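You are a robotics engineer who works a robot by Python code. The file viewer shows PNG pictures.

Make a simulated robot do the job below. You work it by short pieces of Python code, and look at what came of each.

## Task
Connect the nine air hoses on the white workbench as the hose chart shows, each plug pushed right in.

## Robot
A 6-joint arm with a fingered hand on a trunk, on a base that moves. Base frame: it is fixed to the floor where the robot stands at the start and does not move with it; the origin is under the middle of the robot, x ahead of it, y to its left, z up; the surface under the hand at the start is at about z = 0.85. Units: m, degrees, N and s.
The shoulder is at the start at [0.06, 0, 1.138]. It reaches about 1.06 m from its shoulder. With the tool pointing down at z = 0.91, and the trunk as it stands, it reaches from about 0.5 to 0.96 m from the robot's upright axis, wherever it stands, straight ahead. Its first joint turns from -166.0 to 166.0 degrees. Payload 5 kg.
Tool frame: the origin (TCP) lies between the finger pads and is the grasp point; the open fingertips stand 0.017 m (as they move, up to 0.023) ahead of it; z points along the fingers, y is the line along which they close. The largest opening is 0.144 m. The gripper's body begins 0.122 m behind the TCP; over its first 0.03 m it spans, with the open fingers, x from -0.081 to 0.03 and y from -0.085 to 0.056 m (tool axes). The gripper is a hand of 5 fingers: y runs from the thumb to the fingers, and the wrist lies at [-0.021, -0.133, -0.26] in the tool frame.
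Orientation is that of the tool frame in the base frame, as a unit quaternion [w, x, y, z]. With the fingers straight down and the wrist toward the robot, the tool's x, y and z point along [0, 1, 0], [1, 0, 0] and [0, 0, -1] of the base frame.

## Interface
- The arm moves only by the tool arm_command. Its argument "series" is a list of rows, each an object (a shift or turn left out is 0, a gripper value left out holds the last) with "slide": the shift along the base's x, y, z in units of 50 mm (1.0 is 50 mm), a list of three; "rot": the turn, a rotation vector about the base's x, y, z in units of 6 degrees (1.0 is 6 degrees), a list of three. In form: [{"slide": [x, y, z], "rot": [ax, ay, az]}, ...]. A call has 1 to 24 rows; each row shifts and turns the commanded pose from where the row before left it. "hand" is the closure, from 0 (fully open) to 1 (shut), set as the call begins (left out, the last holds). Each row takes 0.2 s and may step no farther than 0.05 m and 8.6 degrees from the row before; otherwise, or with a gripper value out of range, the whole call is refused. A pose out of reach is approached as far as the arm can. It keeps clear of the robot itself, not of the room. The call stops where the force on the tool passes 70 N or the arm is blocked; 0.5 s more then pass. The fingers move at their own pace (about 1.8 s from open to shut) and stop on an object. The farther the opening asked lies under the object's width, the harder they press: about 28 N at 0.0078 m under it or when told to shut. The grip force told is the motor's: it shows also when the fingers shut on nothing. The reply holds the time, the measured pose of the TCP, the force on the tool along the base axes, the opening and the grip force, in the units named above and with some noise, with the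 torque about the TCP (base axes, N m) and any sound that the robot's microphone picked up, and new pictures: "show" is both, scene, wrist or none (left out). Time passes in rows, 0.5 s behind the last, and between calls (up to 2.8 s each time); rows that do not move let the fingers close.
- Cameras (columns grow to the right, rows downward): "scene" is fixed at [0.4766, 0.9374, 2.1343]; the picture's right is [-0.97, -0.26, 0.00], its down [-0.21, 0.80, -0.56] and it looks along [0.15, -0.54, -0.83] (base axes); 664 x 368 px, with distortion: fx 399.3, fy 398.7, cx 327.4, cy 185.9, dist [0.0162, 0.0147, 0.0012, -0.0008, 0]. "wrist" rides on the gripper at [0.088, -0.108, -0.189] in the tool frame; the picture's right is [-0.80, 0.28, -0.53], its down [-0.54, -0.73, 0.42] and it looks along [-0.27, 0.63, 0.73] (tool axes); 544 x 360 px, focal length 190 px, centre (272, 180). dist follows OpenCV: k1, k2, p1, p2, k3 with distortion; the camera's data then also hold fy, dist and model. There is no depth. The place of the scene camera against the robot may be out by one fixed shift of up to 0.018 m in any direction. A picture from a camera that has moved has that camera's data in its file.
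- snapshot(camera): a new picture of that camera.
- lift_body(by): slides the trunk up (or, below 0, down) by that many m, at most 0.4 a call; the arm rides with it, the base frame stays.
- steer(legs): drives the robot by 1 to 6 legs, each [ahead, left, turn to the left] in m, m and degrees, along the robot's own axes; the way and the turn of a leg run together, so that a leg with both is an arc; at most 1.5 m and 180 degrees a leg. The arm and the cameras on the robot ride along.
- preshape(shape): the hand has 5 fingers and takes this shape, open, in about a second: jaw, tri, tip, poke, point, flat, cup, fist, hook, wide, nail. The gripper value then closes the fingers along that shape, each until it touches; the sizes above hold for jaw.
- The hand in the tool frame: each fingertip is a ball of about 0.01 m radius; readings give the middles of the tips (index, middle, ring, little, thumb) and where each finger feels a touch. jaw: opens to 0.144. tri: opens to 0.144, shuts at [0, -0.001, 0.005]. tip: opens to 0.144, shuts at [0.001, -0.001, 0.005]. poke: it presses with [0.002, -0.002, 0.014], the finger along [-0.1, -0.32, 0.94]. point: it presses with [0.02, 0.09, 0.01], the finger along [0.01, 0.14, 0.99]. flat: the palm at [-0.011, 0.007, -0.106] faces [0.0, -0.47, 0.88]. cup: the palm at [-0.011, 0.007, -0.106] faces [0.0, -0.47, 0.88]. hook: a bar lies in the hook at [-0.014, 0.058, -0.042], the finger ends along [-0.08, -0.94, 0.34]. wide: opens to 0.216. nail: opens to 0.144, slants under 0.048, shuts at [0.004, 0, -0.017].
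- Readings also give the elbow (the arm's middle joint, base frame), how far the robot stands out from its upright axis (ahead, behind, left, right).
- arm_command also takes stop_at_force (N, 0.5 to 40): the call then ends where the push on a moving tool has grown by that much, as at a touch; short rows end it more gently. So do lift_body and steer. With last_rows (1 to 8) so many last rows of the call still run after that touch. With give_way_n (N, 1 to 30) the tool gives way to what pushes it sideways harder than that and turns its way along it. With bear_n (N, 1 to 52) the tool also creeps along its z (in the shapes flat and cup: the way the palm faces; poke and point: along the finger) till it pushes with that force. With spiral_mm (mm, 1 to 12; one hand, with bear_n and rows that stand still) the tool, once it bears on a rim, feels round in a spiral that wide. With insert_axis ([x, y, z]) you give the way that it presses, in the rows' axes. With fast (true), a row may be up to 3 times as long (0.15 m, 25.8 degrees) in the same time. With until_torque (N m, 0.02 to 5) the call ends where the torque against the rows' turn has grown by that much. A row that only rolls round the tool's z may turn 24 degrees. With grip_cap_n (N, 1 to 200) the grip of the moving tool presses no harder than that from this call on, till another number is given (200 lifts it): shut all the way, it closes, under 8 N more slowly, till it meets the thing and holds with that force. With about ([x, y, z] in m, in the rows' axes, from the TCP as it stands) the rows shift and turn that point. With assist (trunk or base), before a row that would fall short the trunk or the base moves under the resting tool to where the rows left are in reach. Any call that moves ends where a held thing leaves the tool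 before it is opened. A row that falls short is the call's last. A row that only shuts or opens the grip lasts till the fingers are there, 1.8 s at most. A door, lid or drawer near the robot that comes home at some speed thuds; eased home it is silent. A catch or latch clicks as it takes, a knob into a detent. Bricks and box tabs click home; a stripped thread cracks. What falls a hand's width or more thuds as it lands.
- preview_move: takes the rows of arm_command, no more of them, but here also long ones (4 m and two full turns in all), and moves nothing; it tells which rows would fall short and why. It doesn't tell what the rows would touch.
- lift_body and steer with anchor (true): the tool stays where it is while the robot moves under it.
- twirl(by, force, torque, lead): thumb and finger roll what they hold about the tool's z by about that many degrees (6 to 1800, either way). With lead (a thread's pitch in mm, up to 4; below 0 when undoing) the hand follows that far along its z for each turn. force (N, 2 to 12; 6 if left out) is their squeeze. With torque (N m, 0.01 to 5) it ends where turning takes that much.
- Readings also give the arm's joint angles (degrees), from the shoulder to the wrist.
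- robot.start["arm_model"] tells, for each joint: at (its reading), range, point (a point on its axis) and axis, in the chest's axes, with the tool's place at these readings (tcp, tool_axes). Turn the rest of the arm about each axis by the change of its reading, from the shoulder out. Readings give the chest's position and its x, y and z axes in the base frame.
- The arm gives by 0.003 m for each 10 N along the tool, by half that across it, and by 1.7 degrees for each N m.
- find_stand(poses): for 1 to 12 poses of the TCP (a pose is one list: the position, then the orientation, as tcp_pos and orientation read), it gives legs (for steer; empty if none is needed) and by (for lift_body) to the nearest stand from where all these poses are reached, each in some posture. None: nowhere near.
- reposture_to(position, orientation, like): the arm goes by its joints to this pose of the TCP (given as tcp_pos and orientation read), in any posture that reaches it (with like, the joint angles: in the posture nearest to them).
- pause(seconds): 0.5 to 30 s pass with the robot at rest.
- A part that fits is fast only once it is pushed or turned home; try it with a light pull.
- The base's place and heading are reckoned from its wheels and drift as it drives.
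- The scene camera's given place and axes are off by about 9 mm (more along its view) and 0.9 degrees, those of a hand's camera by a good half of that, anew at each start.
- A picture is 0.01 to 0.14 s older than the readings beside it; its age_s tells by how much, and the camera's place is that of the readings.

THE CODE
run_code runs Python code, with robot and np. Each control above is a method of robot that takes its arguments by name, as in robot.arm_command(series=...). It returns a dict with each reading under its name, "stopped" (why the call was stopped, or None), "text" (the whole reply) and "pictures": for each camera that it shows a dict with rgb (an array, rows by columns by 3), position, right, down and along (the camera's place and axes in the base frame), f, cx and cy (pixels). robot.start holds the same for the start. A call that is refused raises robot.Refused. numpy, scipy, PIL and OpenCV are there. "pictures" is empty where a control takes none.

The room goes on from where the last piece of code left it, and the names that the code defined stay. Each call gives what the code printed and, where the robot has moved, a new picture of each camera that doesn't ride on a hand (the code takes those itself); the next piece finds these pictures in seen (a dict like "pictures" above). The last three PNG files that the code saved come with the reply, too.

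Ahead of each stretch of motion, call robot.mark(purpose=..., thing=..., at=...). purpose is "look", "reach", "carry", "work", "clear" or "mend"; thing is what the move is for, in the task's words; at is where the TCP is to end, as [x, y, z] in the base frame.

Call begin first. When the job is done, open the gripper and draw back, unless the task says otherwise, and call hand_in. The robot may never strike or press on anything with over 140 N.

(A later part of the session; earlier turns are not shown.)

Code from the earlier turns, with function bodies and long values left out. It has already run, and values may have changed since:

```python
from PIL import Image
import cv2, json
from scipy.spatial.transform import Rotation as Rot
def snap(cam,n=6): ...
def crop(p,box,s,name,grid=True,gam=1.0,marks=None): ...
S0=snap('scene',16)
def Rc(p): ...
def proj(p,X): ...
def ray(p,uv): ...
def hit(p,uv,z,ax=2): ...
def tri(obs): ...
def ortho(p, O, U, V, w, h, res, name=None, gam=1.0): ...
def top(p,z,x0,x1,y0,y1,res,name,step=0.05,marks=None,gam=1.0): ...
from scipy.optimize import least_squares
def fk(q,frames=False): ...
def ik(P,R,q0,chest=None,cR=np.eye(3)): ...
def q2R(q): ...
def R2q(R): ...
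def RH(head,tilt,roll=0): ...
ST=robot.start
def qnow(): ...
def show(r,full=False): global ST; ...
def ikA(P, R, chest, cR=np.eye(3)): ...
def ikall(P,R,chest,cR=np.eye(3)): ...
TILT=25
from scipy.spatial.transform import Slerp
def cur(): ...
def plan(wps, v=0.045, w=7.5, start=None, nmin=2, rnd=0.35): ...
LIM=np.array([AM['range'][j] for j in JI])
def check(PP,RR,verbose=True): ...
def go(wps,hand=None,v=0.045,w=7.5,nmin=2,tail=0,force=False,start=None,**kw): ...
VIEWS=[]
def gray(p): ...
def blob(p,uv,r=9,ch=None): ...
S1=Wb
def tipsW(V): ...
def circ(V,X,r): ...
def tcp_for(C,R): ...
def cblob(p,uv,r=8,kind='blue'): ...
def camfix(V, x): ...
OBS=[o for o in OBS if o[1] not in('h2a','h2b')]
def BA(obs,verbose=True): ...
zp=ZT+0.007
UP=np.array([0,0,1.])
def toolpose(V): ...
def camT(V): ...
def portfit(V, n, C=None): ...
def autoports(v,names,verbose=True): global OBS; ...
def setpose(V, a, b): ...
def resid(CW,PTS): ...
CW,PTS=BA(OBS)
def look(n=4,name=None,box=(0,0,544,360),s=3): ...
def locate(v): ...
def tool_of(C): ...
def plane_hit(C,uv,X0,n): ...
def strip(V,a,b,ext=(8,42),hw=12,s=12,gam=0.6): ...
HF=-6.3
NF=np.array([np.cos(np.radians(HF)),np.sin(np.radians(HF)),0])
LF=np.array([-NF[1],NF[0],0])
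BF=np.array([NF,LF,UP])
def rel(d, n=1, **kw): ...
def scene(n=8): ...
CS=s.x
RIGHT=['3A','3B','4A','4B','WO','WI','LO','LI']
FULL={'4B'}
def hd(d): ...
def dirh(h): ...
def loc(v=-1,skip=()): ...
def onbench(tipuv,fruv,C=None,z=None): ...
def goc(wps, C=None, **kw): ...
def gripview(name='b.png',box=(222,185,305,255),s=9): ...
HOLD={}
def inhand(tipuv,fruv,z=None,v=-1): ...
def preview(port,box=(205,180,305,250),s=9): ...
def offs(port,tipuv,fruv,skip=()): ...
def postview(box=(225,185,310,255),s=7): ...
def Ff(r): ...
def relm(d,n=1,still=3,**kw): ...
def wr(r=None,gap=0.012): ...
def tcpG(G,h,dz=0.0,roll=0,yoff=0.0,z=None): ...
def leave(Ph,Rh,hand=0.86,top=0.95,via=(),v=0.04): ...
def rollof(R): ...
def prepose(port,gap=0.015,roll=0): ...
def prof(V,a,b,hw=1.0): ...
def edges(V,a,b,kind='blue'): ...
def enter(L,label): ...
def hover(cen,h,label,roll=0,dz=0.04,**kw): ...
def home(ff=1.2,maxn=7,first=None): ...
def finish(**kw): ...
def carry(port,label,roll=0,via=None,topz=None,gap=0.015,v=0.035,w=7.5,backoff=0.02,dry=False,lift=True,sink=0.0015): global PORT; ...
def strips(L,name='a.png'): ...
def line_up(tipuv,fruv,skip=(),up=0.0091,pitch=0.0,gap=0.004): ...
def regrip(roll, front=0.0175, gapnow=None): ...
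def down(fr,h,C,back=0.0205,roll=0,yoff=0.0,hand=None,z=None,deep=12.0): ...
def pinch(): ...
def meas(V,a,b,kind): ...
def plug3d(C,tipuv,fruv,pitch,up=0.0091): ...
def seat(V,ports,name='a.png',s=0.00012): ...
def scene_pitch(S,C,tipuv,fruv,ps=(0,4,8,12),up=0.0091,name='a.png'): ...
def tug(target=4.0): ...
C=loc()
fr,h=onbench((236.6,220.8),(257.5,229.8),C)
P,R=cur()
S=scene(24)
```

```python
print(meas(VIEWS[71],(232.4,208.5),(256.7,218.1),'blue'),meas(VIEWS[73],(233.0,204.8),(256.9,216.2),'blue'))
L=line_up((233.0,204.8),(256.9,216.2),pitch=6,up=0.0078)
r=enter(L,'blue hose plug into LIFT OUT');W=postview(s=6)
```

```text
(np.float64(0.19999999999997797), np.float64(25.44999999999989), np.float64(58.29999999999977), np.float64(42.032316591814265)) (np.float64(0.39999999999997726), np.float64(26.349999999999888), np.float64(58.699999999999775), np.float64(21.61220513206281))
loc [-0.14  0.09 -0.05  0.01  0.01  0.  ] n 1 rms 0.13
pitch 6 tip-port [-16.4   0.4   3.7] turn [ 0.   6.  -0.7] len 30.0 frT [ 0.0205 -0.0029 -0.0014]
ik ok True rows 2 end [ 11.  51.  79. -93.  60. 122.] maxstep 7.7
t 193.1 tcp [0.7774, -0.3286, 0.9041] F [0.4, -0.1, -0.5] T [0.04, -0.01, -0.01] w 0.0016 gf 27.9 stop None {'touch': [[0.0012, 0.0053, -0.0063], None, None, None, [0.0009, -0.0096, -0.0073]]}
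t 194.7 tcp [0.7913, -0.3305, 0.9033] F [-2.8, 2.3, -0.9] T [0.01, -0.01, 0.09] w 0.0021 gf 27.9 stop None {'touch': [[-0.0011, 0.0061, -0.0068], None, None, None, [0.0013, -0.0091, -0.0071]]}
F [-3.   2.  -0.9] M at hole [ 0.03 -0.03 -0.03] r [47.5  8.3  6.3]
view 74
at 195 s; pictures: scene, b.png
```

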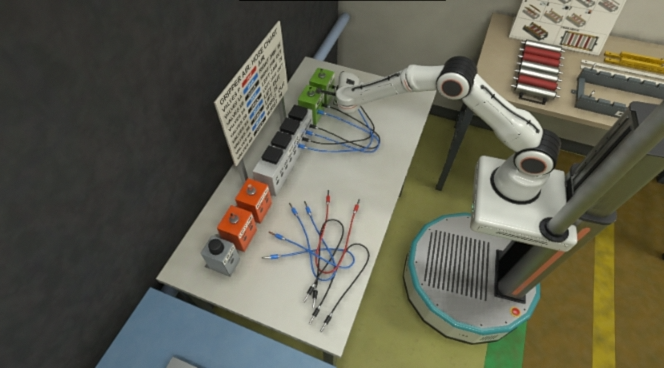

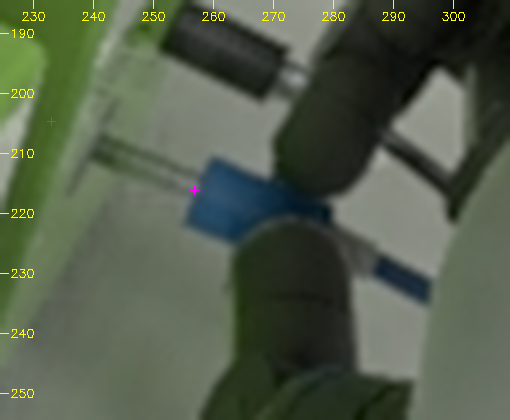

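```python
finish();print(ST['fingertips'][0],ST['fingertips'][4])
S=scene(24);top(S,zp,0.45,1.0,0.0,0.75,0.0005,'a.png')
```

```text
F [-3.   2.  -0.9] M at hole [ 0.03 -0.03 -0.03] r [47.5  8.3  6.3]
t 195.6 tcp [0.7997, -0.3299, 0.9034] F [-7.8, 1.3, 0.5] T [-0.02, -0.08, -0.07] w 0.0025 gf 27.4 stop None {'touch': [[0.0025, 0.0051, -0.008], None, None, None, [0.001, -0.0078, -0.0085]]}
   step 9.0 1.6 -0.4 adv 8.3
F [-7.9  0.4  0.5] M at hole [-0.01 -0.01 -0.14] r [39.2  6.8  6.2]
t 196.7 tcp [0.8041, -0.3285, 0.9028] F [-12.6, 0.9, -0.8] T [-0.01, -0.13, -0.13] w 0.0025 gf 27.6 stop None {'touch': [[0.0041, 0.0052, -0.008], None, None, None, [-0.0017, -0.0076, -0.0106]]}
   step 7.8 1.9 -0.2 adv 4.2
F [-12.6  -0.5  -0.8] M at hole [ 0.   -0.07 -0.17] r [35.   4.9  6.8]
t 197.8 tcp [0.8101, -0.3294, 0.903] F [-9.4, -1.7, 0.8] T [-0.01, -0.14, -0.07] w 0.0025 gf 28.3 stop None {'touch': [[0.0036, 0.0062, -0.0075], None, None, None, [-0.0013, -0.0079, -0.0085]]}
   step 5.2 2.0 -1.0 adv 6.1
F [-9.2 -2.7  0.8] M at hole [-0.02 -0.06 -0.04] r [28.9  5.2  6.6]
t 198.7 tcp [0.8154, -0.3297, 0.9021] F [-17.2, -1.1, 2.2] T [0.02, -0.19, -0.06] w 0.0027 gf 28.0 stop None {'touch': [[0.0035, 0.0054, -0.0079], None, None, None, [-0.0015, -0.0084, -0.0092]], 'heard': 'snap'}
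   step 7.1 0.5 -0.8 adv 5.3
F [-17.   -3.    2.2] M at hole [ 0.01 -0.01 -0.07] r [23.6  4.9  7.5]
t 199.4 tcp [0.813, -0.3292, 0.9009] F [3.9, -2.6, -0.5] T [0.03, -0.03, -0.04] w 0.0027 gf 28.3 stop None {'touch': [[0.0038, 0.0043, -0.0077], None, None, None, [-0.0005, -0.0072, -0.0094]]}
pull [ 4.2 -2.2 -0.5]
view 75
[0.0046, 0.0125, -0.0156] [0.0024, -0.0159, -0.0176]
at 199 s; pictures: scene, b.png, a.png
```

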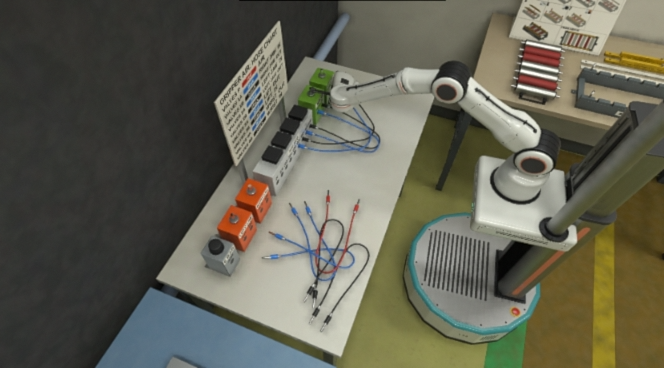

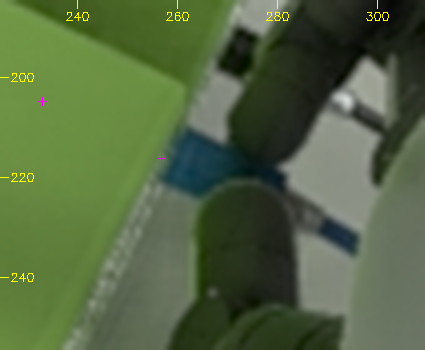

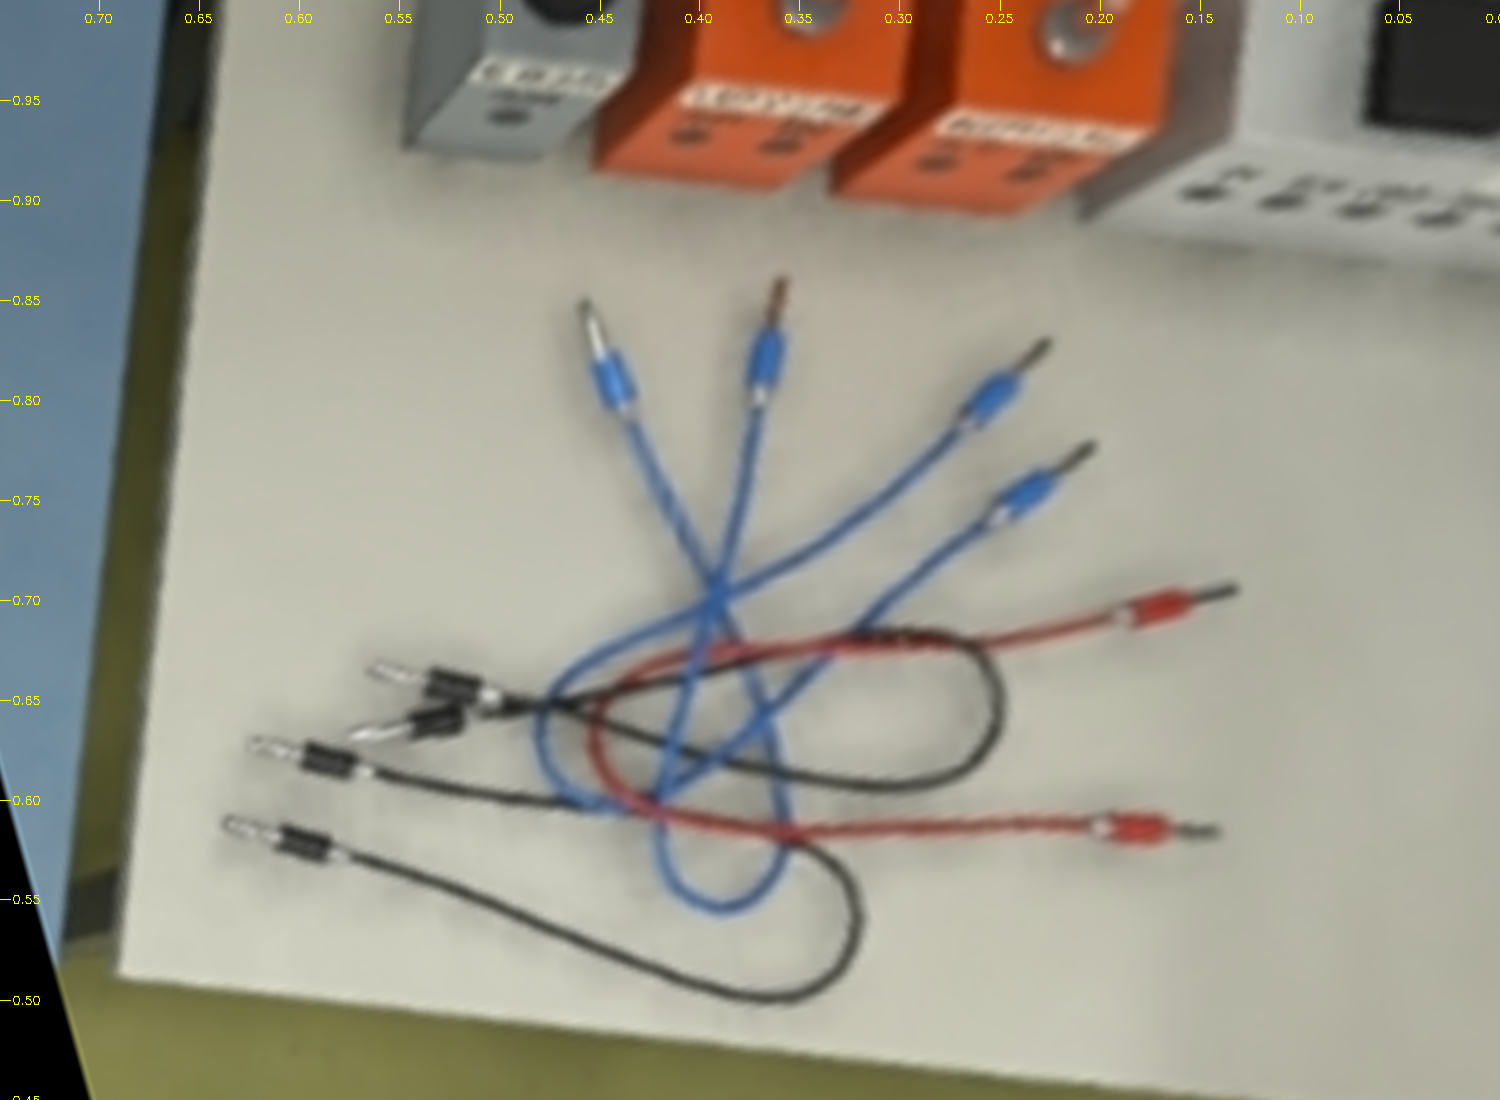

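```python
for k,n in enumerate(['2B','2A','1B','1A','P']): PTS[n]=PTS['3A']+0.038*(k+1)*LF
C0=locate(0)
for n in ('RJI','RJO','LJI'):
    uv=[o[2] for o in OBS if o[0]==0 and o[1]==n][0];PTS[n]=plane_hit(C0,uv,PTS['3A'],NF);print(n,PTS[n],BF@PTS[n])
for n in ['2B','2A','1B','1A','P']:
    uv=[o[2] for o in OBS if o[0]==0 and o[1]==n][0];print(n,BF@plane_hit(C0,uv,PTS['3A'],NF),BF@PTS[n])
for n in RIGHT: print(n,BF@PTS[n])
Sc=camfix(S0,CS)
for n,uv in (('P',(276.8,182)),('RJI',(266.3,200.3)),('RJO',(261,209.5)),('LJI',(250.3,227.3)),('LJO',(244.5,237.7)),('AIR',(231.7,260.3))):
    c=blob(S0,uv,3,0)[0];X=hit(Sc,c,0.9097);print(n,c,X,BF@X)
def reachall(base,poses):
    for nm,P,R in poses:
        o=ikall(P,R,np.array([base[0],base[1],1.138]));print('  ',nm,np.round(o['A']) if 'A' in o else None)
LP=[('2B',[.855,.03,.9],RH(HF,20,-24)),('P',[.87,.18,.9],RH(HF,20,-24)),('1A r',[.865,.14,.9],RH(HF,22,24)),('2A r',[.86,.065,.9],RH(HF,22,24)),('LJO',[.90,.43,.9],RH(HF,20,-18)),('AIR',[.91,.51,.9],RH(HF,20,0)),('red1',[.70,.175,.85],RH(-78,25)),('red2',[.585,.18,.85],RH(-92,25)),('H6',[.80,.255,.85],RH(-45,25)),('H7',[.81,.44,.85],RH(22,25)),('H8a',[.657,.52,.85],RH(76,25)),('H8b',[.641,.53,.85],RH(103,25)),('H9',[.578,.597,.85],RH(76,25))]
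for b in ((0.08,0.32),(0.08,0.42)):
    print(b);reachall(b,LP)
```

```text
loc [ 0.21  0.23 -0.18  0.01  0.    0.07] n 16 rms 0.40
RJI [0.8968 0.2645 0.9094] [0.8624 0.3613 0.9094]
RJO [0.9016 0.3078 0.9094] [0.8624 0.4049 0.9094]
LJI [0.9099 0.3831 0.9093] [0.8624 0.4806 0.9093]
2B [0.8624 0.1244 0.9095] [0.8624 0.1243 0.9096]
2A [0.8624 0.1622 0.9097] [0.8624 0.1623 0.9096]
1B [0.8624 0.2003 0.9094] [0.8624 0.2003 0.9096]
1A [0.8624 0.238  0.9096] [0.8624 0.2383 0.9096]
P [0.8624 0.2757 0.9096] [0.8624 0.2763 0.9096]
3A [0.8624 0.0863 0.9096]
3B [0.8623 0.0484 0.91  ]
4A [0.8624 0.0103 0.9096]
4B [ 0.8623 -0.0276  0.9097]
WO [ 0.8622 -0.1135  0.9097]
WI [ 0.8622 -0.1572  0.9097]
LO [ 0.8622 -0.2334  0.9096]
LI [ 0.8623 -0.2772  0.9096]
P [277.202 181.639] [0.8863 0.1796 0.9097] [0.8613 0.2758 0.9097]
RJI [266.2785 199.1808] [0.8982 0.2624 0.9097] [0.8639 0.3594 0.9097]
RJO [260.9948 209.5224] [0.9009 0.3079 0.9097] [0.8617 0.4049 0.9097]
LJI [250.2126 226.3749] [0.9123 0.3807 0.9097] [0.865  0.4785 0.9097]
LJO [244.6657 237.9023] [0.9138 0.4266 0.9097] [0.8615 0.5243 0.9097]
AIR [231.7107 260.5037] [0.9231 0.5136 0.9097] [0.8612 0.6118 0.9097]
(0.08, 0.32)
   2B [   6.   54.   80. -100.   71.  128.]
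   P [ -8.  56.  75. -96.  84. 123.]
   1A r [ 13.  43.  82. -32.  43.  98.]
   2A r [ 20.  45.  78. -28.  43.  88.]
   LJO [-25.  74.  38. -90. 108. 103.]
   AIR [-26.  72.  33. -72. 101. 106.]
   red1 [ -1.  57.  71. -61. 107. 153.]
   red2 [  2.  46.  92. -50.  99. 169.]
   H6 [-10.  58.  68. -68.  95. 142.]
   H7 [-21.  41. 103. -87.  44. 149.]
   H8a [ -17.   25.  133.  176.   25. -150.]
   H8b [  -8.   28.  128.  111.   31. -118.]
   H9 [ -33.   21.  140. -159.   31. -163.]
(0.08, 0.42)
   2B [  14.   56.   75. -102.   64.  126.]
   P [  1.  56.  76. -98.  76. 125.]
   1A r [ 21.  47.  74. -27.  45.  85.]
   2A r [ 27.  52.  66. -23.  47.  75.]
   LJO [-18.  64.  56. -88.  94. 113.]
   AIR [-19.  61.  54. -69.  85. 114.]
   red1 [  8.  58.  70. -64. 103. 148.]
   red2 [ 11.  47.  90. -55.  97. 163.]
   H6 [ -2.  57.  72. -69.  87. 141.]
   H7 [-11.  38. 108. -96.  37. 154.]
   H8a [  -1.   23.  136.  148.   28. -137.]
   H8b [   7.   27.  128.   93.   37. -116.]
   H9 [ -17.   18.  147.  174.   33. -151.]
at 199 s; pictures: none, as the robot has not moved
```

```python
PTS['LJO']=BF.T@np.array([0.8624,0.5245,0.9096]);PTS['AIR']=BF.T@np.array([0.8624,0.6118,0.9096])
def trace(chest,q,A,B,n=24):
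    sl=Slerp([0,1],Rot.from_matrix([A[1],B[1]]));Q=[q]
    for s in np.linspace(0,1,n+1)[1:]:
        P=np.array(A[0])*(1-s)+np.array(B[0])*s+[0,0,0.08*np.sin(np.pi*s)]
        q,e=ik(P,sl(s).as_matrix(),q,chest,np.eye(3));Q.append(q)
        if e>1: return 'unreach'
    Q=np.array(Q);ok=((Q>LIM[:,0])&(Q<LIM[:,1])).all()
    return ('ok ' if ok else 'LIM')+' minq5 %.0f step %.0f end %s'%(np.abs(Q[:,4]).min(),np.abs(np.diff(Q,axis=0)).max(),np.round(Q[-1]))
D={n:(P,R) for n,P,R in LP};D['RJO']=([.885,.31,.9],RH(HF,22,-18))
for ch in ([0.08,0.42,1.138],[0.10,0.42,1.0],[0.12,0.42,0.9]):
    ch=np.array(ch);print(ch)
    for a in ('H8a','H8b','H9'):
        for br,q in ikall(*D[a],ch).items():
            print('  ',a,br,np.round(q),'->2B',trace(ch,q,D[a],D['2B']),'| ->LJO',trace(ch,q,D[a],D['LJO']))
```

```text
[0.08  0.42  1.138]
   H8a A [  -1.   23.  136.  148.   28. -137.] ->2B LIM minq5 17 step 11 end [  14.   56.   75.  258.   64. -234.] | ->LJO LIM minq5 18 step 17 end [ -18.   64.   56.  272.   94. -247.]
   H8a B [ -1.  23. 136. -17. -28.  57.] ->2B ok  minq5 17 step 11 end [ 14.  56.  75. 113. -64. -19.] | ->LJO ok  minq5 18 step 17 end [-18.  64.  56. 149. -94. -10.]
   H8b A [   7.   27.  128.   93.   37. -116.] ->2B LIM minq5 12 step 20 end [  14.   56.   75.  258.   64. -234.] | ->LJO LIM minq5 11 step 32 end [ -18.   64.   56.  272.   94. -247.]
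   H8b B [  7.  27. 128. -68. -37.  83.] ->2B ok  minq5 12 step 20 end [ 14.  56.  75. 113. -64. -19.] | ->LJO ok  minq5 11 step 32 end [-18.  64.  56. 149. -94. -10.]
   H9 A [ -17.   18.  147.  174.   33. -151.] ->2B LIM minq5 23 step 8 end [  14.   56.   75.  258.   64. -234.] | ->LJO LIM minq5 25 step 12 end [ -18.   64.   56.  272.   94. -247.]
   H9 B [-17.  18. 147.  11. -33.  45.] ->2B LIM minq5 23 step 8 end [ 14.  56.  75. 113. -64. -19.] | ->LJO LIM minq5 25 step 12 end [-18.  64.  56. 149. -94. -10.]
[0.1  0.42 1.  ]
   H8a A [ -1.  -1. 139.  91.  11. -69.] ->2B ok  minq5 6 step 32 end [ 15.  41.  80. -96.  65. 114.] | ->LJO ok  minq5 4 step 61 end [-19.  50.  62. -89. 101. 103.]
   H8a B [ -1.  -1. 139. -84. -11. 117.] ->2B LIM minq5 6 step 32 end [  15.   41.   80. -240.  -65.  329.] | ->LJO LIM minq5 4 step 62 end [ -19.   50.   62. -207. -101.  345.]
   H8b A [  7.   6. 131.  62.  39. -81.] ->2B ok  minq5 11 step 26 end [ 15.  41.  80. -96.  65. 114.] | ->LJO ok  minq5 13 step 30 end [-19.  50.  62. -89. 101. 103.]
   H8b B [  7.   6. 131. -98. -39. 119.] ->2B LIM minq5 11 step 26 end [  15.   41.   80. -240.  -65.  329.] | ->LJO LIM minq5 13 step 29 end [ -19.   50.   62. -207. -101.  345.]
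   H9 B [-18. -12. 150.  53.  -3. -12.] ->2B LIM minq5 3 step 55 end [ 15.  41.  80. 120. -65. -31.] | ->LJO LIM minq5 3 step 51 end [ -19.   50.   62.  153. -101.  -15.]
   H9 A [ -18.  -12.  150. -128.    3.  167.] ->2B LIM minq5 3 step 55 end [ 15.  41.  80. -96.  65. 114.] | ->LJO LIM minq5 3 step 49 end [-19.  50.  62. -89. 101. 103.]
[0.12 0.42 0.9 ]
   H8a A [ -1. -15. 136.  25.  22.  -7.] ->2B ok  minq5 22 step 9 end [ 15.  31.  81. -91.  67. 103.] | ->LJO ok  minq5 22 step 16 end [-19.  41.  62. -92. 108.  93.]
   H8a B [  -1.  -15.  136. -144.  -22. -176.] ->2B LIM minq5 22 step 9 end [  15.   31.   81. -234.  -67.  -40.] | ->LJO LIM minq5 22 step 16 end [ -19.   41.   62. -203. -108.  -18.]
   H8b A [  7.  -8. 129.  41.  47. -61.] ->2B ok  minq5 28 step 12 end [ 15.  31.  81. -91.  67. 103.] | ->LJO ok  minq5 30 step 15 end [-19.  41.  62. -92. 108.  93.]
   H8b B [   7.   -8.  129. -114.  -47.  144.] ->2B LIM minq5 28 step 12 end [  15.   31.   81. -234.  -67.  320.] | ->LJO LIM minq5 30 step 15 end [ -19.   41.   62. -203. -108.  342.]
   H9 A [-19. -28. 145. -14.  22.  43.] ->2B ok  minq5 22 step 6 end [ 15.  31.  81. -91.  67. 103.] | ->LJO ok  minq5 22 step 10 end [-19.  41.  62. -92. 108.  93.]
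   H9 B [ -19.  -28.  145.  177.  -22. -126.] ->2B LIM minq5 22 step 6 end [ 15.  31.  81. 126. -67. -40.] | ->LJO LIM minq5 22 step 11 end [ -19.   41.   62.  157. -108.  -18.]
at 199 s; pictures: none, as the robot has not moved
```

```python
LP2=LP+[('H8a10',[.657,.52,.85],RH(76,25,-10)),('H8a+10',[.657,.52,.85],RH(76,25,10)),('H9+9',[.578,.597,.85],RH(76,25,9)),('H9-9',[.578,.597,.85],RH(76,25,-9)),('2Bhigh',[.76,.03,.98],RH(-10,25,-20)),('LJI r',[.90,.385,.9],RH(HF,20,20))]
for ch in ([0.11,0.40,0.92],[0.12,0.38,0.9]):
    ch=np.array(ch);print(ch)
    for nm,P,R in LP2:
        o=ikall(P,R,ch);print('  ',nm,np.round(o['A']) if 'A' in o else None)
print(ST['robot x, y, heading'],ST['stands out'])
```

```text
[0.11 0.4  0.92]
   2B [ 13.  33.  81. -92.  69. 105.]
   P [ -1.  33.  81. -93.  84. 104.]
   1A r [ 21.  30.  71. -30.  69.  72.]
   2A r [ 27.  35.  63. -28.  71.  64.]
   LJO [-20.  45.  58. -92. 109.  93.]
   AIR [-21.  46.  49. -75. 107.  93.]
   red1 [  6.  36.  74. -75. 125. 129.]
   red2 [ 10.  24.  93. -68. 123. 142.]
   H6 [ -4.  35.  75. -74. 106. 122.]
   H7 [-14.  12. 109. -67.  50. 113.]
   H8a [ -5. -12. 136.  26.  17.  -4.]
   H8b [  4.  -5. 129.  46.  43. -61.]
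   H9 [-23. -23. 145. -24.  18.  58.]
   H8a10 [ -7. -15. 143.  97.   4. -69.]
   H8a+10 [ -3.  -7. 128.  17.  32.   0.]
   H9+9 [-18. -18. 139.  -3.  28.  33.]
   H9-9 [-27. -25. 150. -74.  15. 109.]
   2Bhigh [ 17.  14.  97. -87.  65. 106.]
   LJI r [ -4.  31.  69. -45.  81.  93.]
[0.12 0.38 0.9 ]
   2B [ 12.  30.  83. -92.  71. 104.]
   P [ -3.  30.  82. -93.  86. 103.]
   1A r [ 19.  27.  73. -31.  71.  73.]
   2A r [ 26.  32.  66. -29.  72.  64.]
   LJO [-22.  44.  57. -94. 113.  90.]
   AIR [-23.  46.  47. -77. 111.  91.]
   red1 [  5.  33.  76. -76. 128. 128.]
   red2 [  8.  21.  95. -69. 127. 141.]
   H6 [ -6.  33.  76. -75. 109. 121.]
   H7 [-16.  10. 109. -66.  53. 111.]
   H8a [ -8. -15. 135.  12.  19.  12.]
   H8b [  1.  -8. 129.  42.  42. -54.]
   H9 [-27. -25. 143. -31.  23.  64.]
   H8a10 [-11. -19. 143.  -1.   4.  31.]
   H8a+10 [ -6. -10. 128.  11.  34.   8.]
   H9+9 [-23. -20. 137. -10.  31.  40.]
   H9-9 [-33. -27. 149. -67.  22. 101.]
   2Bhigh [ 15.  11.  98. -86.  68. 103.]
   LJI r [ -6.  29.  69. -46.  84.  93.]
[-0.0028, -0.0034, 0.0] [0.857, 0.319, 0.319, 0.386]
at 199 s; pictures: none, as the robot has not moved
```

```python
robot.mark(purpose='clear',thing='blue hose plug in LIFT OUT',at=[0.45,0.10,1.25])
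leave(np.array([0.68,-0.16,1.03]),RH(8,TILT,-5),hand=0.895,via=[(np.array([0.755,-0.28,0.97]),RH(-3,22,-12))])
W=look(8);seat(W,['3A','3B','4A','4B','WO','WI','LO','LI'],s=0.00014)
```

```text
ik ok True rows 8 end [  3.  14. 115. -80.  45. 126.] maxstep 11.0
t 202.9 tcp [0.6775, -0.1581, 1.0313] F [0.3, -0.7, -0.2] T [0.0, -0.03, -0.01] w 0.0154 gf 0.0 stop None {}
view 76
at 203 s; pictures: scene, a.png
```

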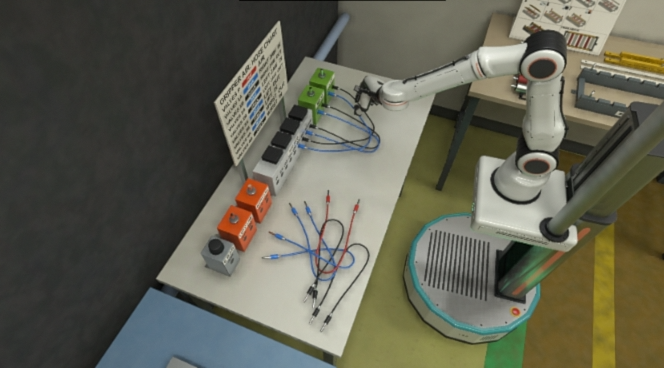

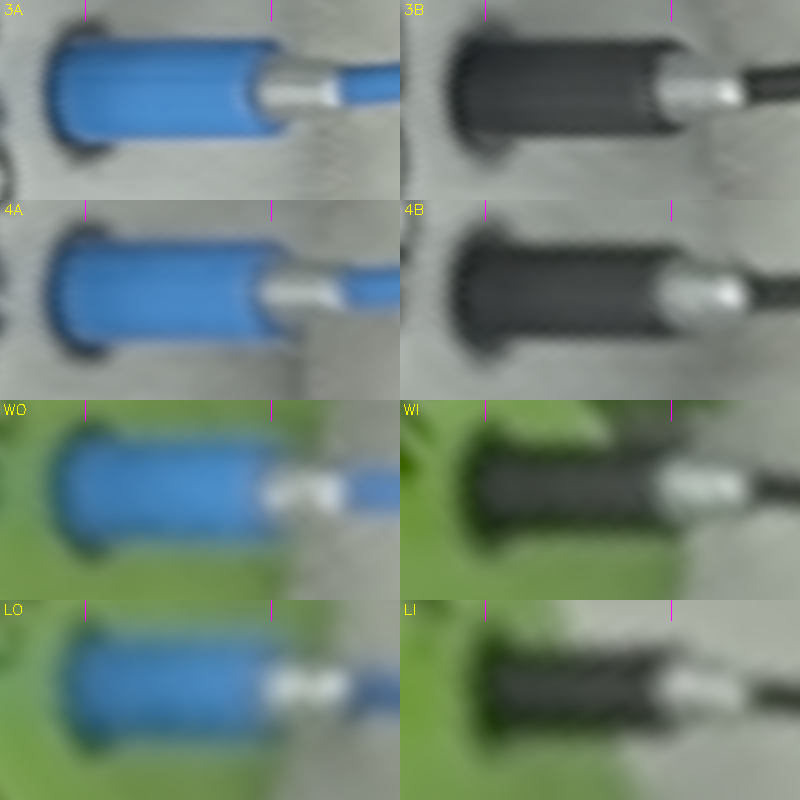

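```python
robot.mark(purpose='reach',thing='left pile of hoses',at=[0.56,0.50,1.02])
r=go([(np.array([0.47,0.10,1.24]),RH(45,TILT,8))],v=0.048,w=8)
print(ST['joint angles'])
Wb=look(6)
r=show(robot.steer(legs=[[0.11,0.40,0]]),True)
```

```text
ik ok True rows 10 end [-18. -32. 124. -38.  66.  61.] maxstep 9.8
t 206.1 tcp [0.4716, 0.0985, 1.2407] F [-0.4, -0.7, -0.6] T [-0.01, 0.0, -0.01] w 0.0154 gf 0.0 stop None {}
[-17.4, -31.3, 0.0, 123.4, -38.0, 65.9, 61.0]
view 77
t: 208.7
tcp_pos: [0.583, 0.4931, 1.24]
orientation: [-0.145, 0.906, 0.359, 0.172]
wrist_force: [0.3, -0.9, -0.3]
torque: [0.01, 0.0, 0.0]
gripper_width: 0.0154
finger_force: 0.1
shape: nail
fingertips: [[0.0037, 0.0176, -0.0154], [-0.0116, -0.0056, -0.0678], [-0.0352, -0.0097, -0.0768], [-0.0515, -0.0112, -0.0881], [0.003, -0.0191, -0.0181]]
joint angles: [-17.5, -31.2, 0.0, 123.4, -38.1, 65.9, 61.2]
elbow: [0.0285, 0.3501, 1.4634]
trunk travel left (down, up): [-0.547, 0.043]
robot x, y, heading: [0.1089, 0.3969, -0.1]
stands out: [0.526, 0.319, 0.319, 0.319]
chest position: [0.1112, 0.3942, 1.1386]
chest axes: [[1.0, 0.0021, 0.0001], [-0.0021, 1.0, 0.0], [-0.0001, 0.0, 1.0]]
at 209 s; pictures: scene
```

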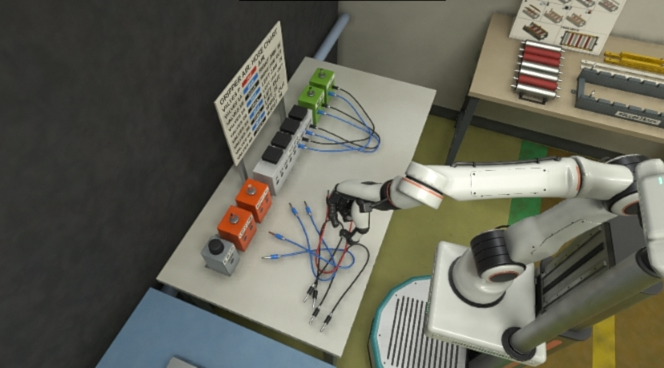

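```python
Wa=look(6)
r=show(robot.lift_body(by=-0.228));print(r['chest position'],r['joint angles'])
W=look(12,name='b.png')
```

```text
view 78
t 211.2 tcp [0.5826, 0.4941, 1.0778] F [-0.1, -0.2, -0.6] T [-0.01, 0.01, 0.0] w 0.0154 gf 0.0 stop None {}
[0.1118, 0.393, 0.9757] [-17.5, -31.3, 0.0, 123.4, -38.1, 66.0, 61.1]
view 79
at 211 s; pictures: scene, b.png
```

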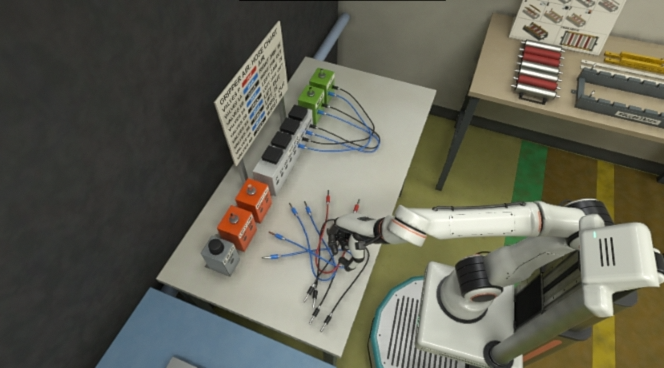

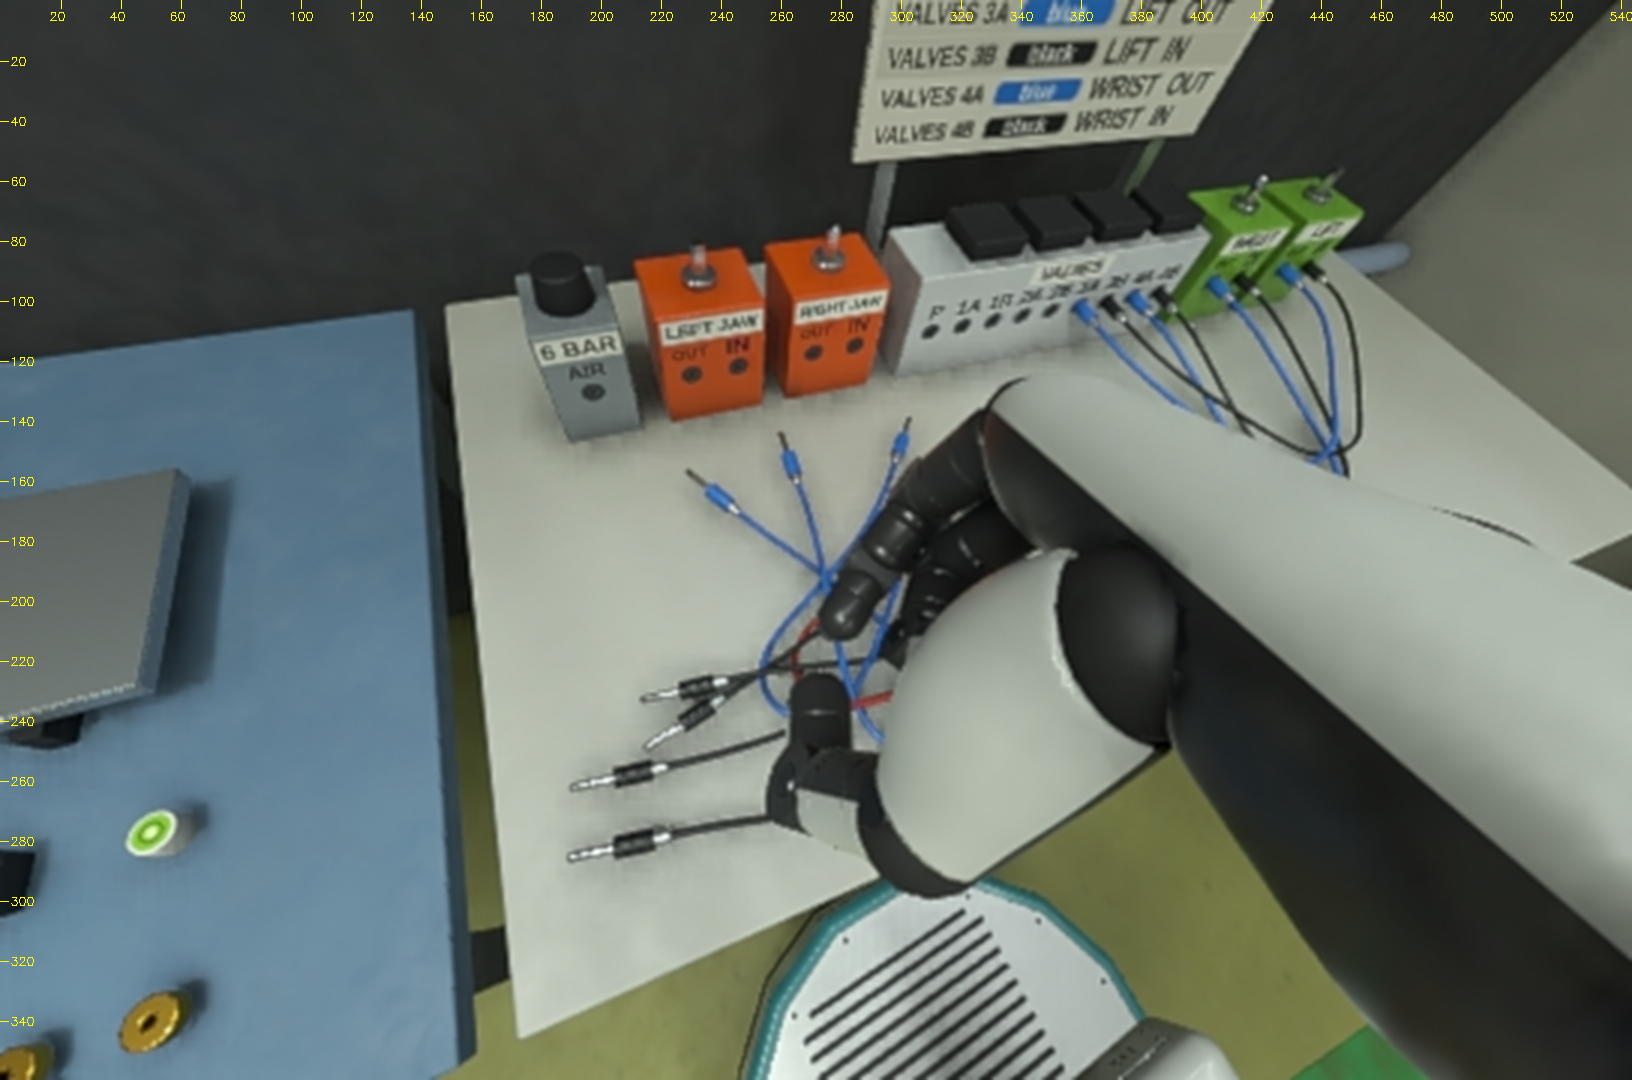

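```python
print(r['text'])
W78=VIEWS[78];W77=VIEWS[77]
ims=[]
for V in (W77,W78):
    ims.append(ortho(camfix(V,CW),[1.018,0.235,1.335],-LF,-UP,0.45,0.33,0.0007))
Image.fromarray(np.hstack(ims)).save('a.png')
s=robot.snapshot(camera='wrist');print(s['pictures']['wrist']['position'],VIEWS[79]['raw'][0])
```

```text
t: 211.2
tcp_pos: [0.5826, 0.4941, 1.0778]
orientation: [-0.145, 0.906, 0.359, 0.172]
wrist_force: [-0.1, -0.2, -0.6]
torque: [-0.01, 0.01, 0.0]
gripper_width: 0.0154
finger_force: 0.0
shape: nail
fingertips: [[0.0037, 0.0176, -0.0154], [-0.0116, -0.0056, -0.0678], [-0.0352, -0.0097, -0.0768], [-0.0515, -0.0112, -0.0881], [0.003, -0.0191, -0.0181]]
joint angles: [-17.5, -31.3, 0.0, 123.4, -38.1, 66.0, 61.1]
elbow: [0.0274, 0.347, 1.2999]
out of reach, approached as far as the arm can: row 1 (row 1: the arm would meet the robot's body; short by 0.065 m and 0.0 degrees)
trunk travel left (down, up): [-0.385, 0.205]
robot x, y, heading: [0.1088, 0.397, -0.1]
stands out: [0.526, 0.319, 0.319, 0.319]
chest position: [0.1118, 0.393, 0.9757]
chest axes: [[1.0, 0.0021, 0.0], [-0.0021, 1.0, -0.0005], [0.0, 0.0005, 1.0]]
[0.5267 0.5493 1.2967] [0.5267 0.5493 1.2967]
at 211 s; pictures: a.png
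```

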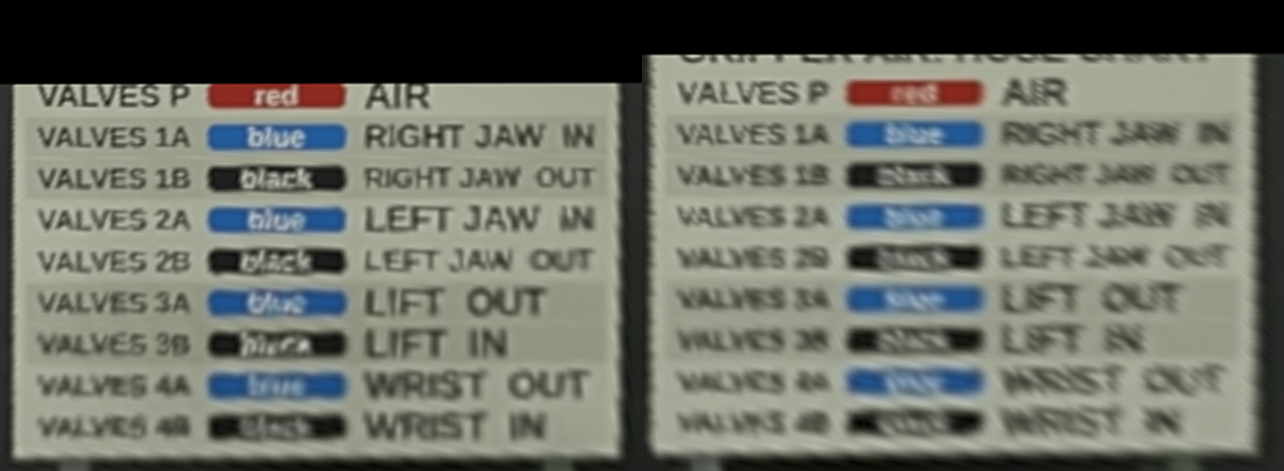

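```python
LEFT=['2B','2A','1B','1A','P','RJI','RJO','LJI','LJO','AIR']
for n,l in zip(LEFT,[0.1243,0.1622,0.2002,0.2381,0.2760,0.3617,0.4054,0.4814,0.5251,0.6118]): PTS[n]=BF.T@np.array([0.8624,l,0.9096])
for k in [k for k in PTS if k[0]=='h']: del PTS[k]
FULL|={'3A','3B','4A','4B','WO','WI','LO','LI'}
def rawports(v,names,r=6):
    V=VIEWS[v];C=camfix(V,CW);out={}
    for n in names:
        uv=proj(C,PTS[n])[0]
        if min(uv)<8 or uv[0]>535 or uv[1]>351: continue
        o=portfit(V,n)
        if o is not None: out[n]=o[0];print(n,np.round(o[0]-uv,1),'%.1f'%o[1],end=' | ')
    print();return out
O={v:rawports(v,LEFT) for v in (77,78,79)}
C=camfix(VIEWS[77],CW)
for n,uv in O[77].items(): print(n,BF@plane_hit(C,uv,PTS['3A'],NF))
```

```text
2B [-0.1 -0.3] 14.8 | 2A [-0.2 -0.3] 15.2 | 1B [-0.2 -0.3] 15.7 | 1A [-0.1 -0.3] 15.8 | P [-0.2 -0.2] 15.2 | RJI [-0.2 -0.2] 16.0 | RJO [-0.2 -0.2] 15.9 | LJI [-0.2 -0.1] 16.1 | LJO [-0.1 -0.1] 16.0 | AIR [-0.5 -0. ] 16.8 | 
1A [-1.4 -0.8] 14.6 | P [-1.4 -0.8] 14.7 | RJI [-1.4 -0.8] 15.6 | RJO [-1.6 -0.7] 15.2 | LJI [-1.5 -0.6] 15.4 | LJO [-1.5 -0.6] 15.4 | AIR [-1.9 -0.4] 16.4 | 
2B [-1.5 -0.7] 15.4 | 2A [-1.6 -0.7] 15.6 | 1B [-1.6 -0.8] 15.7 | 1A [-1.5 -0.7] 16.1 | P [-1.7 -0.7] 16.1 | RJI [-1.7 -0.6] 16.3 | RJO [-1.9 -0.5] 16.1 | LJI [-1.8 -0.5] 16.5 | LJO [-2.  -0.4] 16.7 | AIR [-2.3 -0.3] 18.5 | 
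2B [0.8624 0.1247 0.9112]
2A [0.8624 0.1628 0.9114]
1B [0.8624 0.2006 0.9112]
1A [0.8624 0.2382 0.9115]
P [0.8624 0.2763 0.9111]
RJI [0.8624 0.3617 0.9108]
RJO [0.8624 0.4055 0.9107]
LJI [0.8624 0.4815 0.9105]
LJO [0.8624 0.525  0.9104]
AIR [0.8624 0.6127 0.9101]
at 211 s; pictures: none, as the robot has not moved
```

```python
MAP={n:PTS[n].copy() for n in PTS};HF0=HF;V0=78;CS0=CS.copy()
PD=18.0
def autoports(v,names,verbose=False):
    global OBS
    V=VIEWS[v];C=camfix(V,CW)
    for n in names:
        o=portfit(V,n)
        if o is None: continue
        uv=proj(C,PTS[n])[0];good=14.5<o[1]<21 and np.linalg.norm(o[0]-uv)<5
        if verbose: print(v,n,np.round(o[0]-uv,1),'dia %.1f'%o[1],'' if good else 'X',end=' | ')
        if good: OBS=[q for q in OBS if not(q[0]==v and q[1]==n)]+[(v,n,o[0],0.25)]
PIV=np.array([0.89,0.3,0.91]);SE=np.zeros(4)
def xf(X,x=None):
    x=SE if x is None else x
    return Rot.from_euler('z',x[3],degrees=True).apply(np.array(X)-PIV)+PIV+x[:3]/1000
def register():
    global SE,HF,NF,LF,BF
    ob=[o for o in OBS if o[0]>=V0 and o[1] in MAP];vs=sorted({o[0] for o in ob})
    def f(x):
        res=[]
        for k,v in enumerate(vs):
            oo=[o for o in ob if o[0]==v];C=camfix(VIEWS[v],CW+x[4+6*k:10+6*k])
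            res.append(((proj(C,xf([MAP[o[1]] for o in oo],x))-np.array([o[2] for o in oo]))/0.25).ravel())
        d=x[4:].reshape(-1,6)
        return np.r_[np.concatenate(res),x[:2]/8,x[2]/0.7,x[3]/0.5,(d[:,:3]/0.7).ravel(),(d[:,3:]/0.08).ravel()]
    s=least_squares(f,np.r_[SE,np.zeros(6*len(vs))],loss='soft_l1');SE=s.x[:4];print('SE',SE,'sd',np.sqrt(np.diag(np.linalg.inv(s.jac.T@s.jac)))[:4],'views',len(vs))
    for n in MAP: PTS[n]=xf(MAP[n])
    HF=HF0+SE[3];NF=dirh(HF);LF=np.array([-NF[1],NF[0],0]);BF=np.array([NF,LF,UP])
def scene(n=8):
    p=camfix(snap('scene',n),CS);Rz=Rot.from_euler('z',SE[3],degrees=True)
    p['position']=xf(p['position'])
    for k in('right','down','along'): p[k]=Rz.apply(p[k])
    return p
for v in (78,79): autoports(v,LEFT)
register()
top(camfix(VIEWS[77],CW),zp,0.48,0.86,0.1,0.66,0.0004,'a.png')
top(camfix(VIEWS[79],CW),zp,0.52,0.80,0.25,0.66,0.0004,'b.png')
```

```text
SE [2.9505 4.6373 0.7745 0.2008] sd [1.0152 0.8604 0.8568 0.1244] views 2
at 211 s; pictures: a.png, b.png
```

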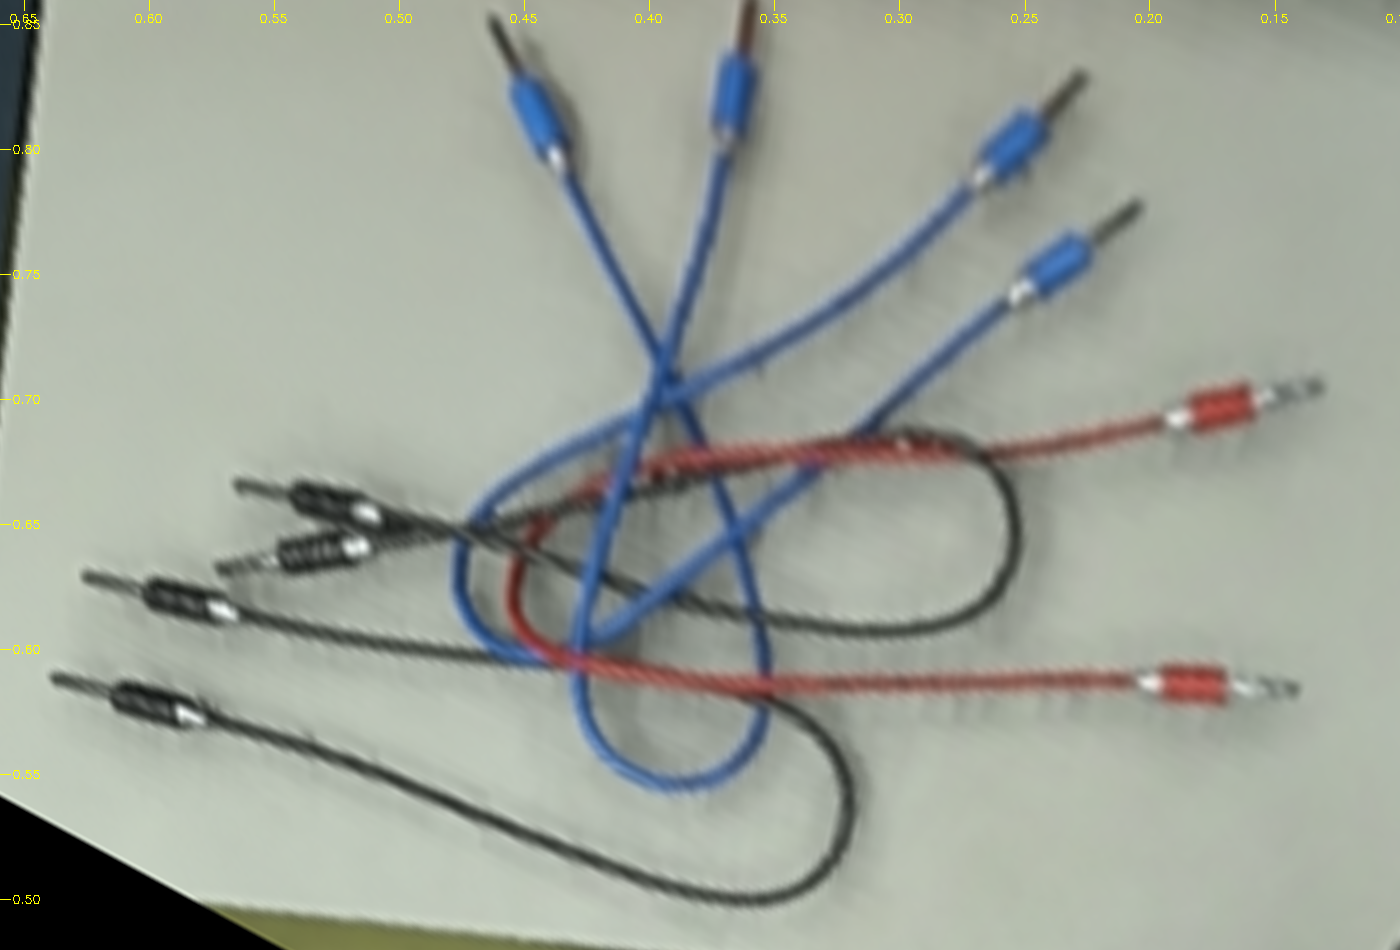

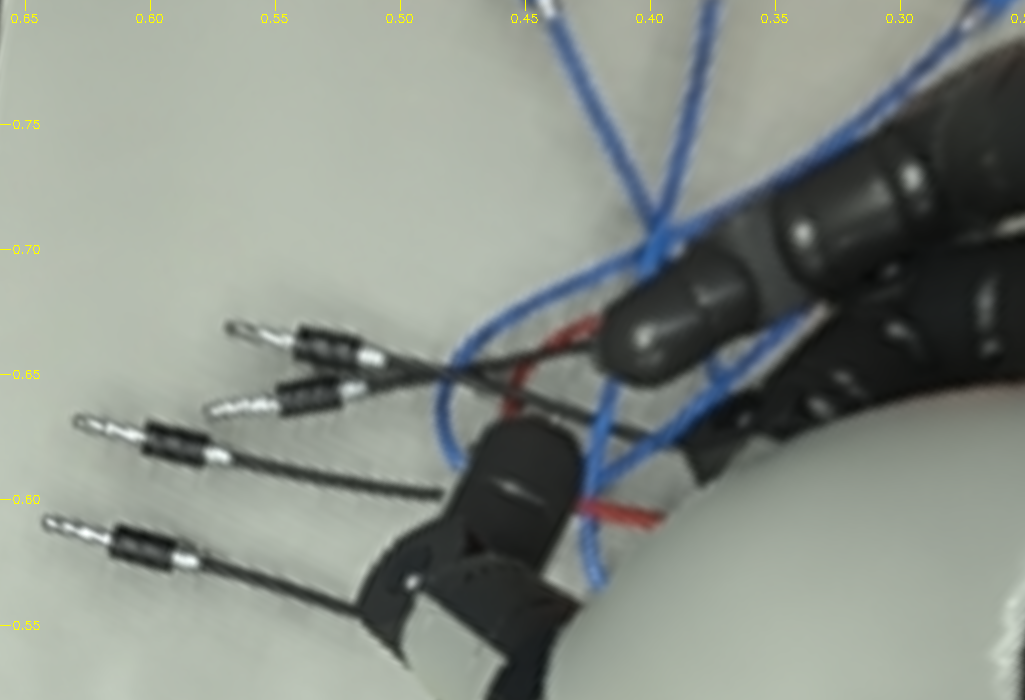

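```python
C=camfix(VIEWS[77],CW);print(proj(C,[[0.72,0.5,zp],[0.55,0.5,zp],[0.72,0.24,zp],[0.55,0.24,zp]]))
V=dict(C);g=cv2.GaussianBlur(V['rgb'],(0,0),1.0);V['rgb']=V['rgb']+0.8*(V['rgb']-g)
top(V,zp+0.003,0.56,0.73,0.24,0.50,0.0002,'a.png',step=0.02,gam=0.7)
Sc=camfix(S1,CS);g=cv2.GaussianBlur(Sc['rgb'],(0,0),1.0);Sc['rgb']=Sc['rgb']+1.0*(Sc['rgb']-g)
top(Sc,zp+0.003,0.56,0.73,0.24,0.50,0.0003,'b.png',step=0.02,gam=0.8)
```

```text
[[ 87.2482 246.3541]
 [ 90.9915 312.8044]
 [184.3309 209.6514]
 [200.079  261.2265]]
at 211 s; pictures: a.png, b.png
```

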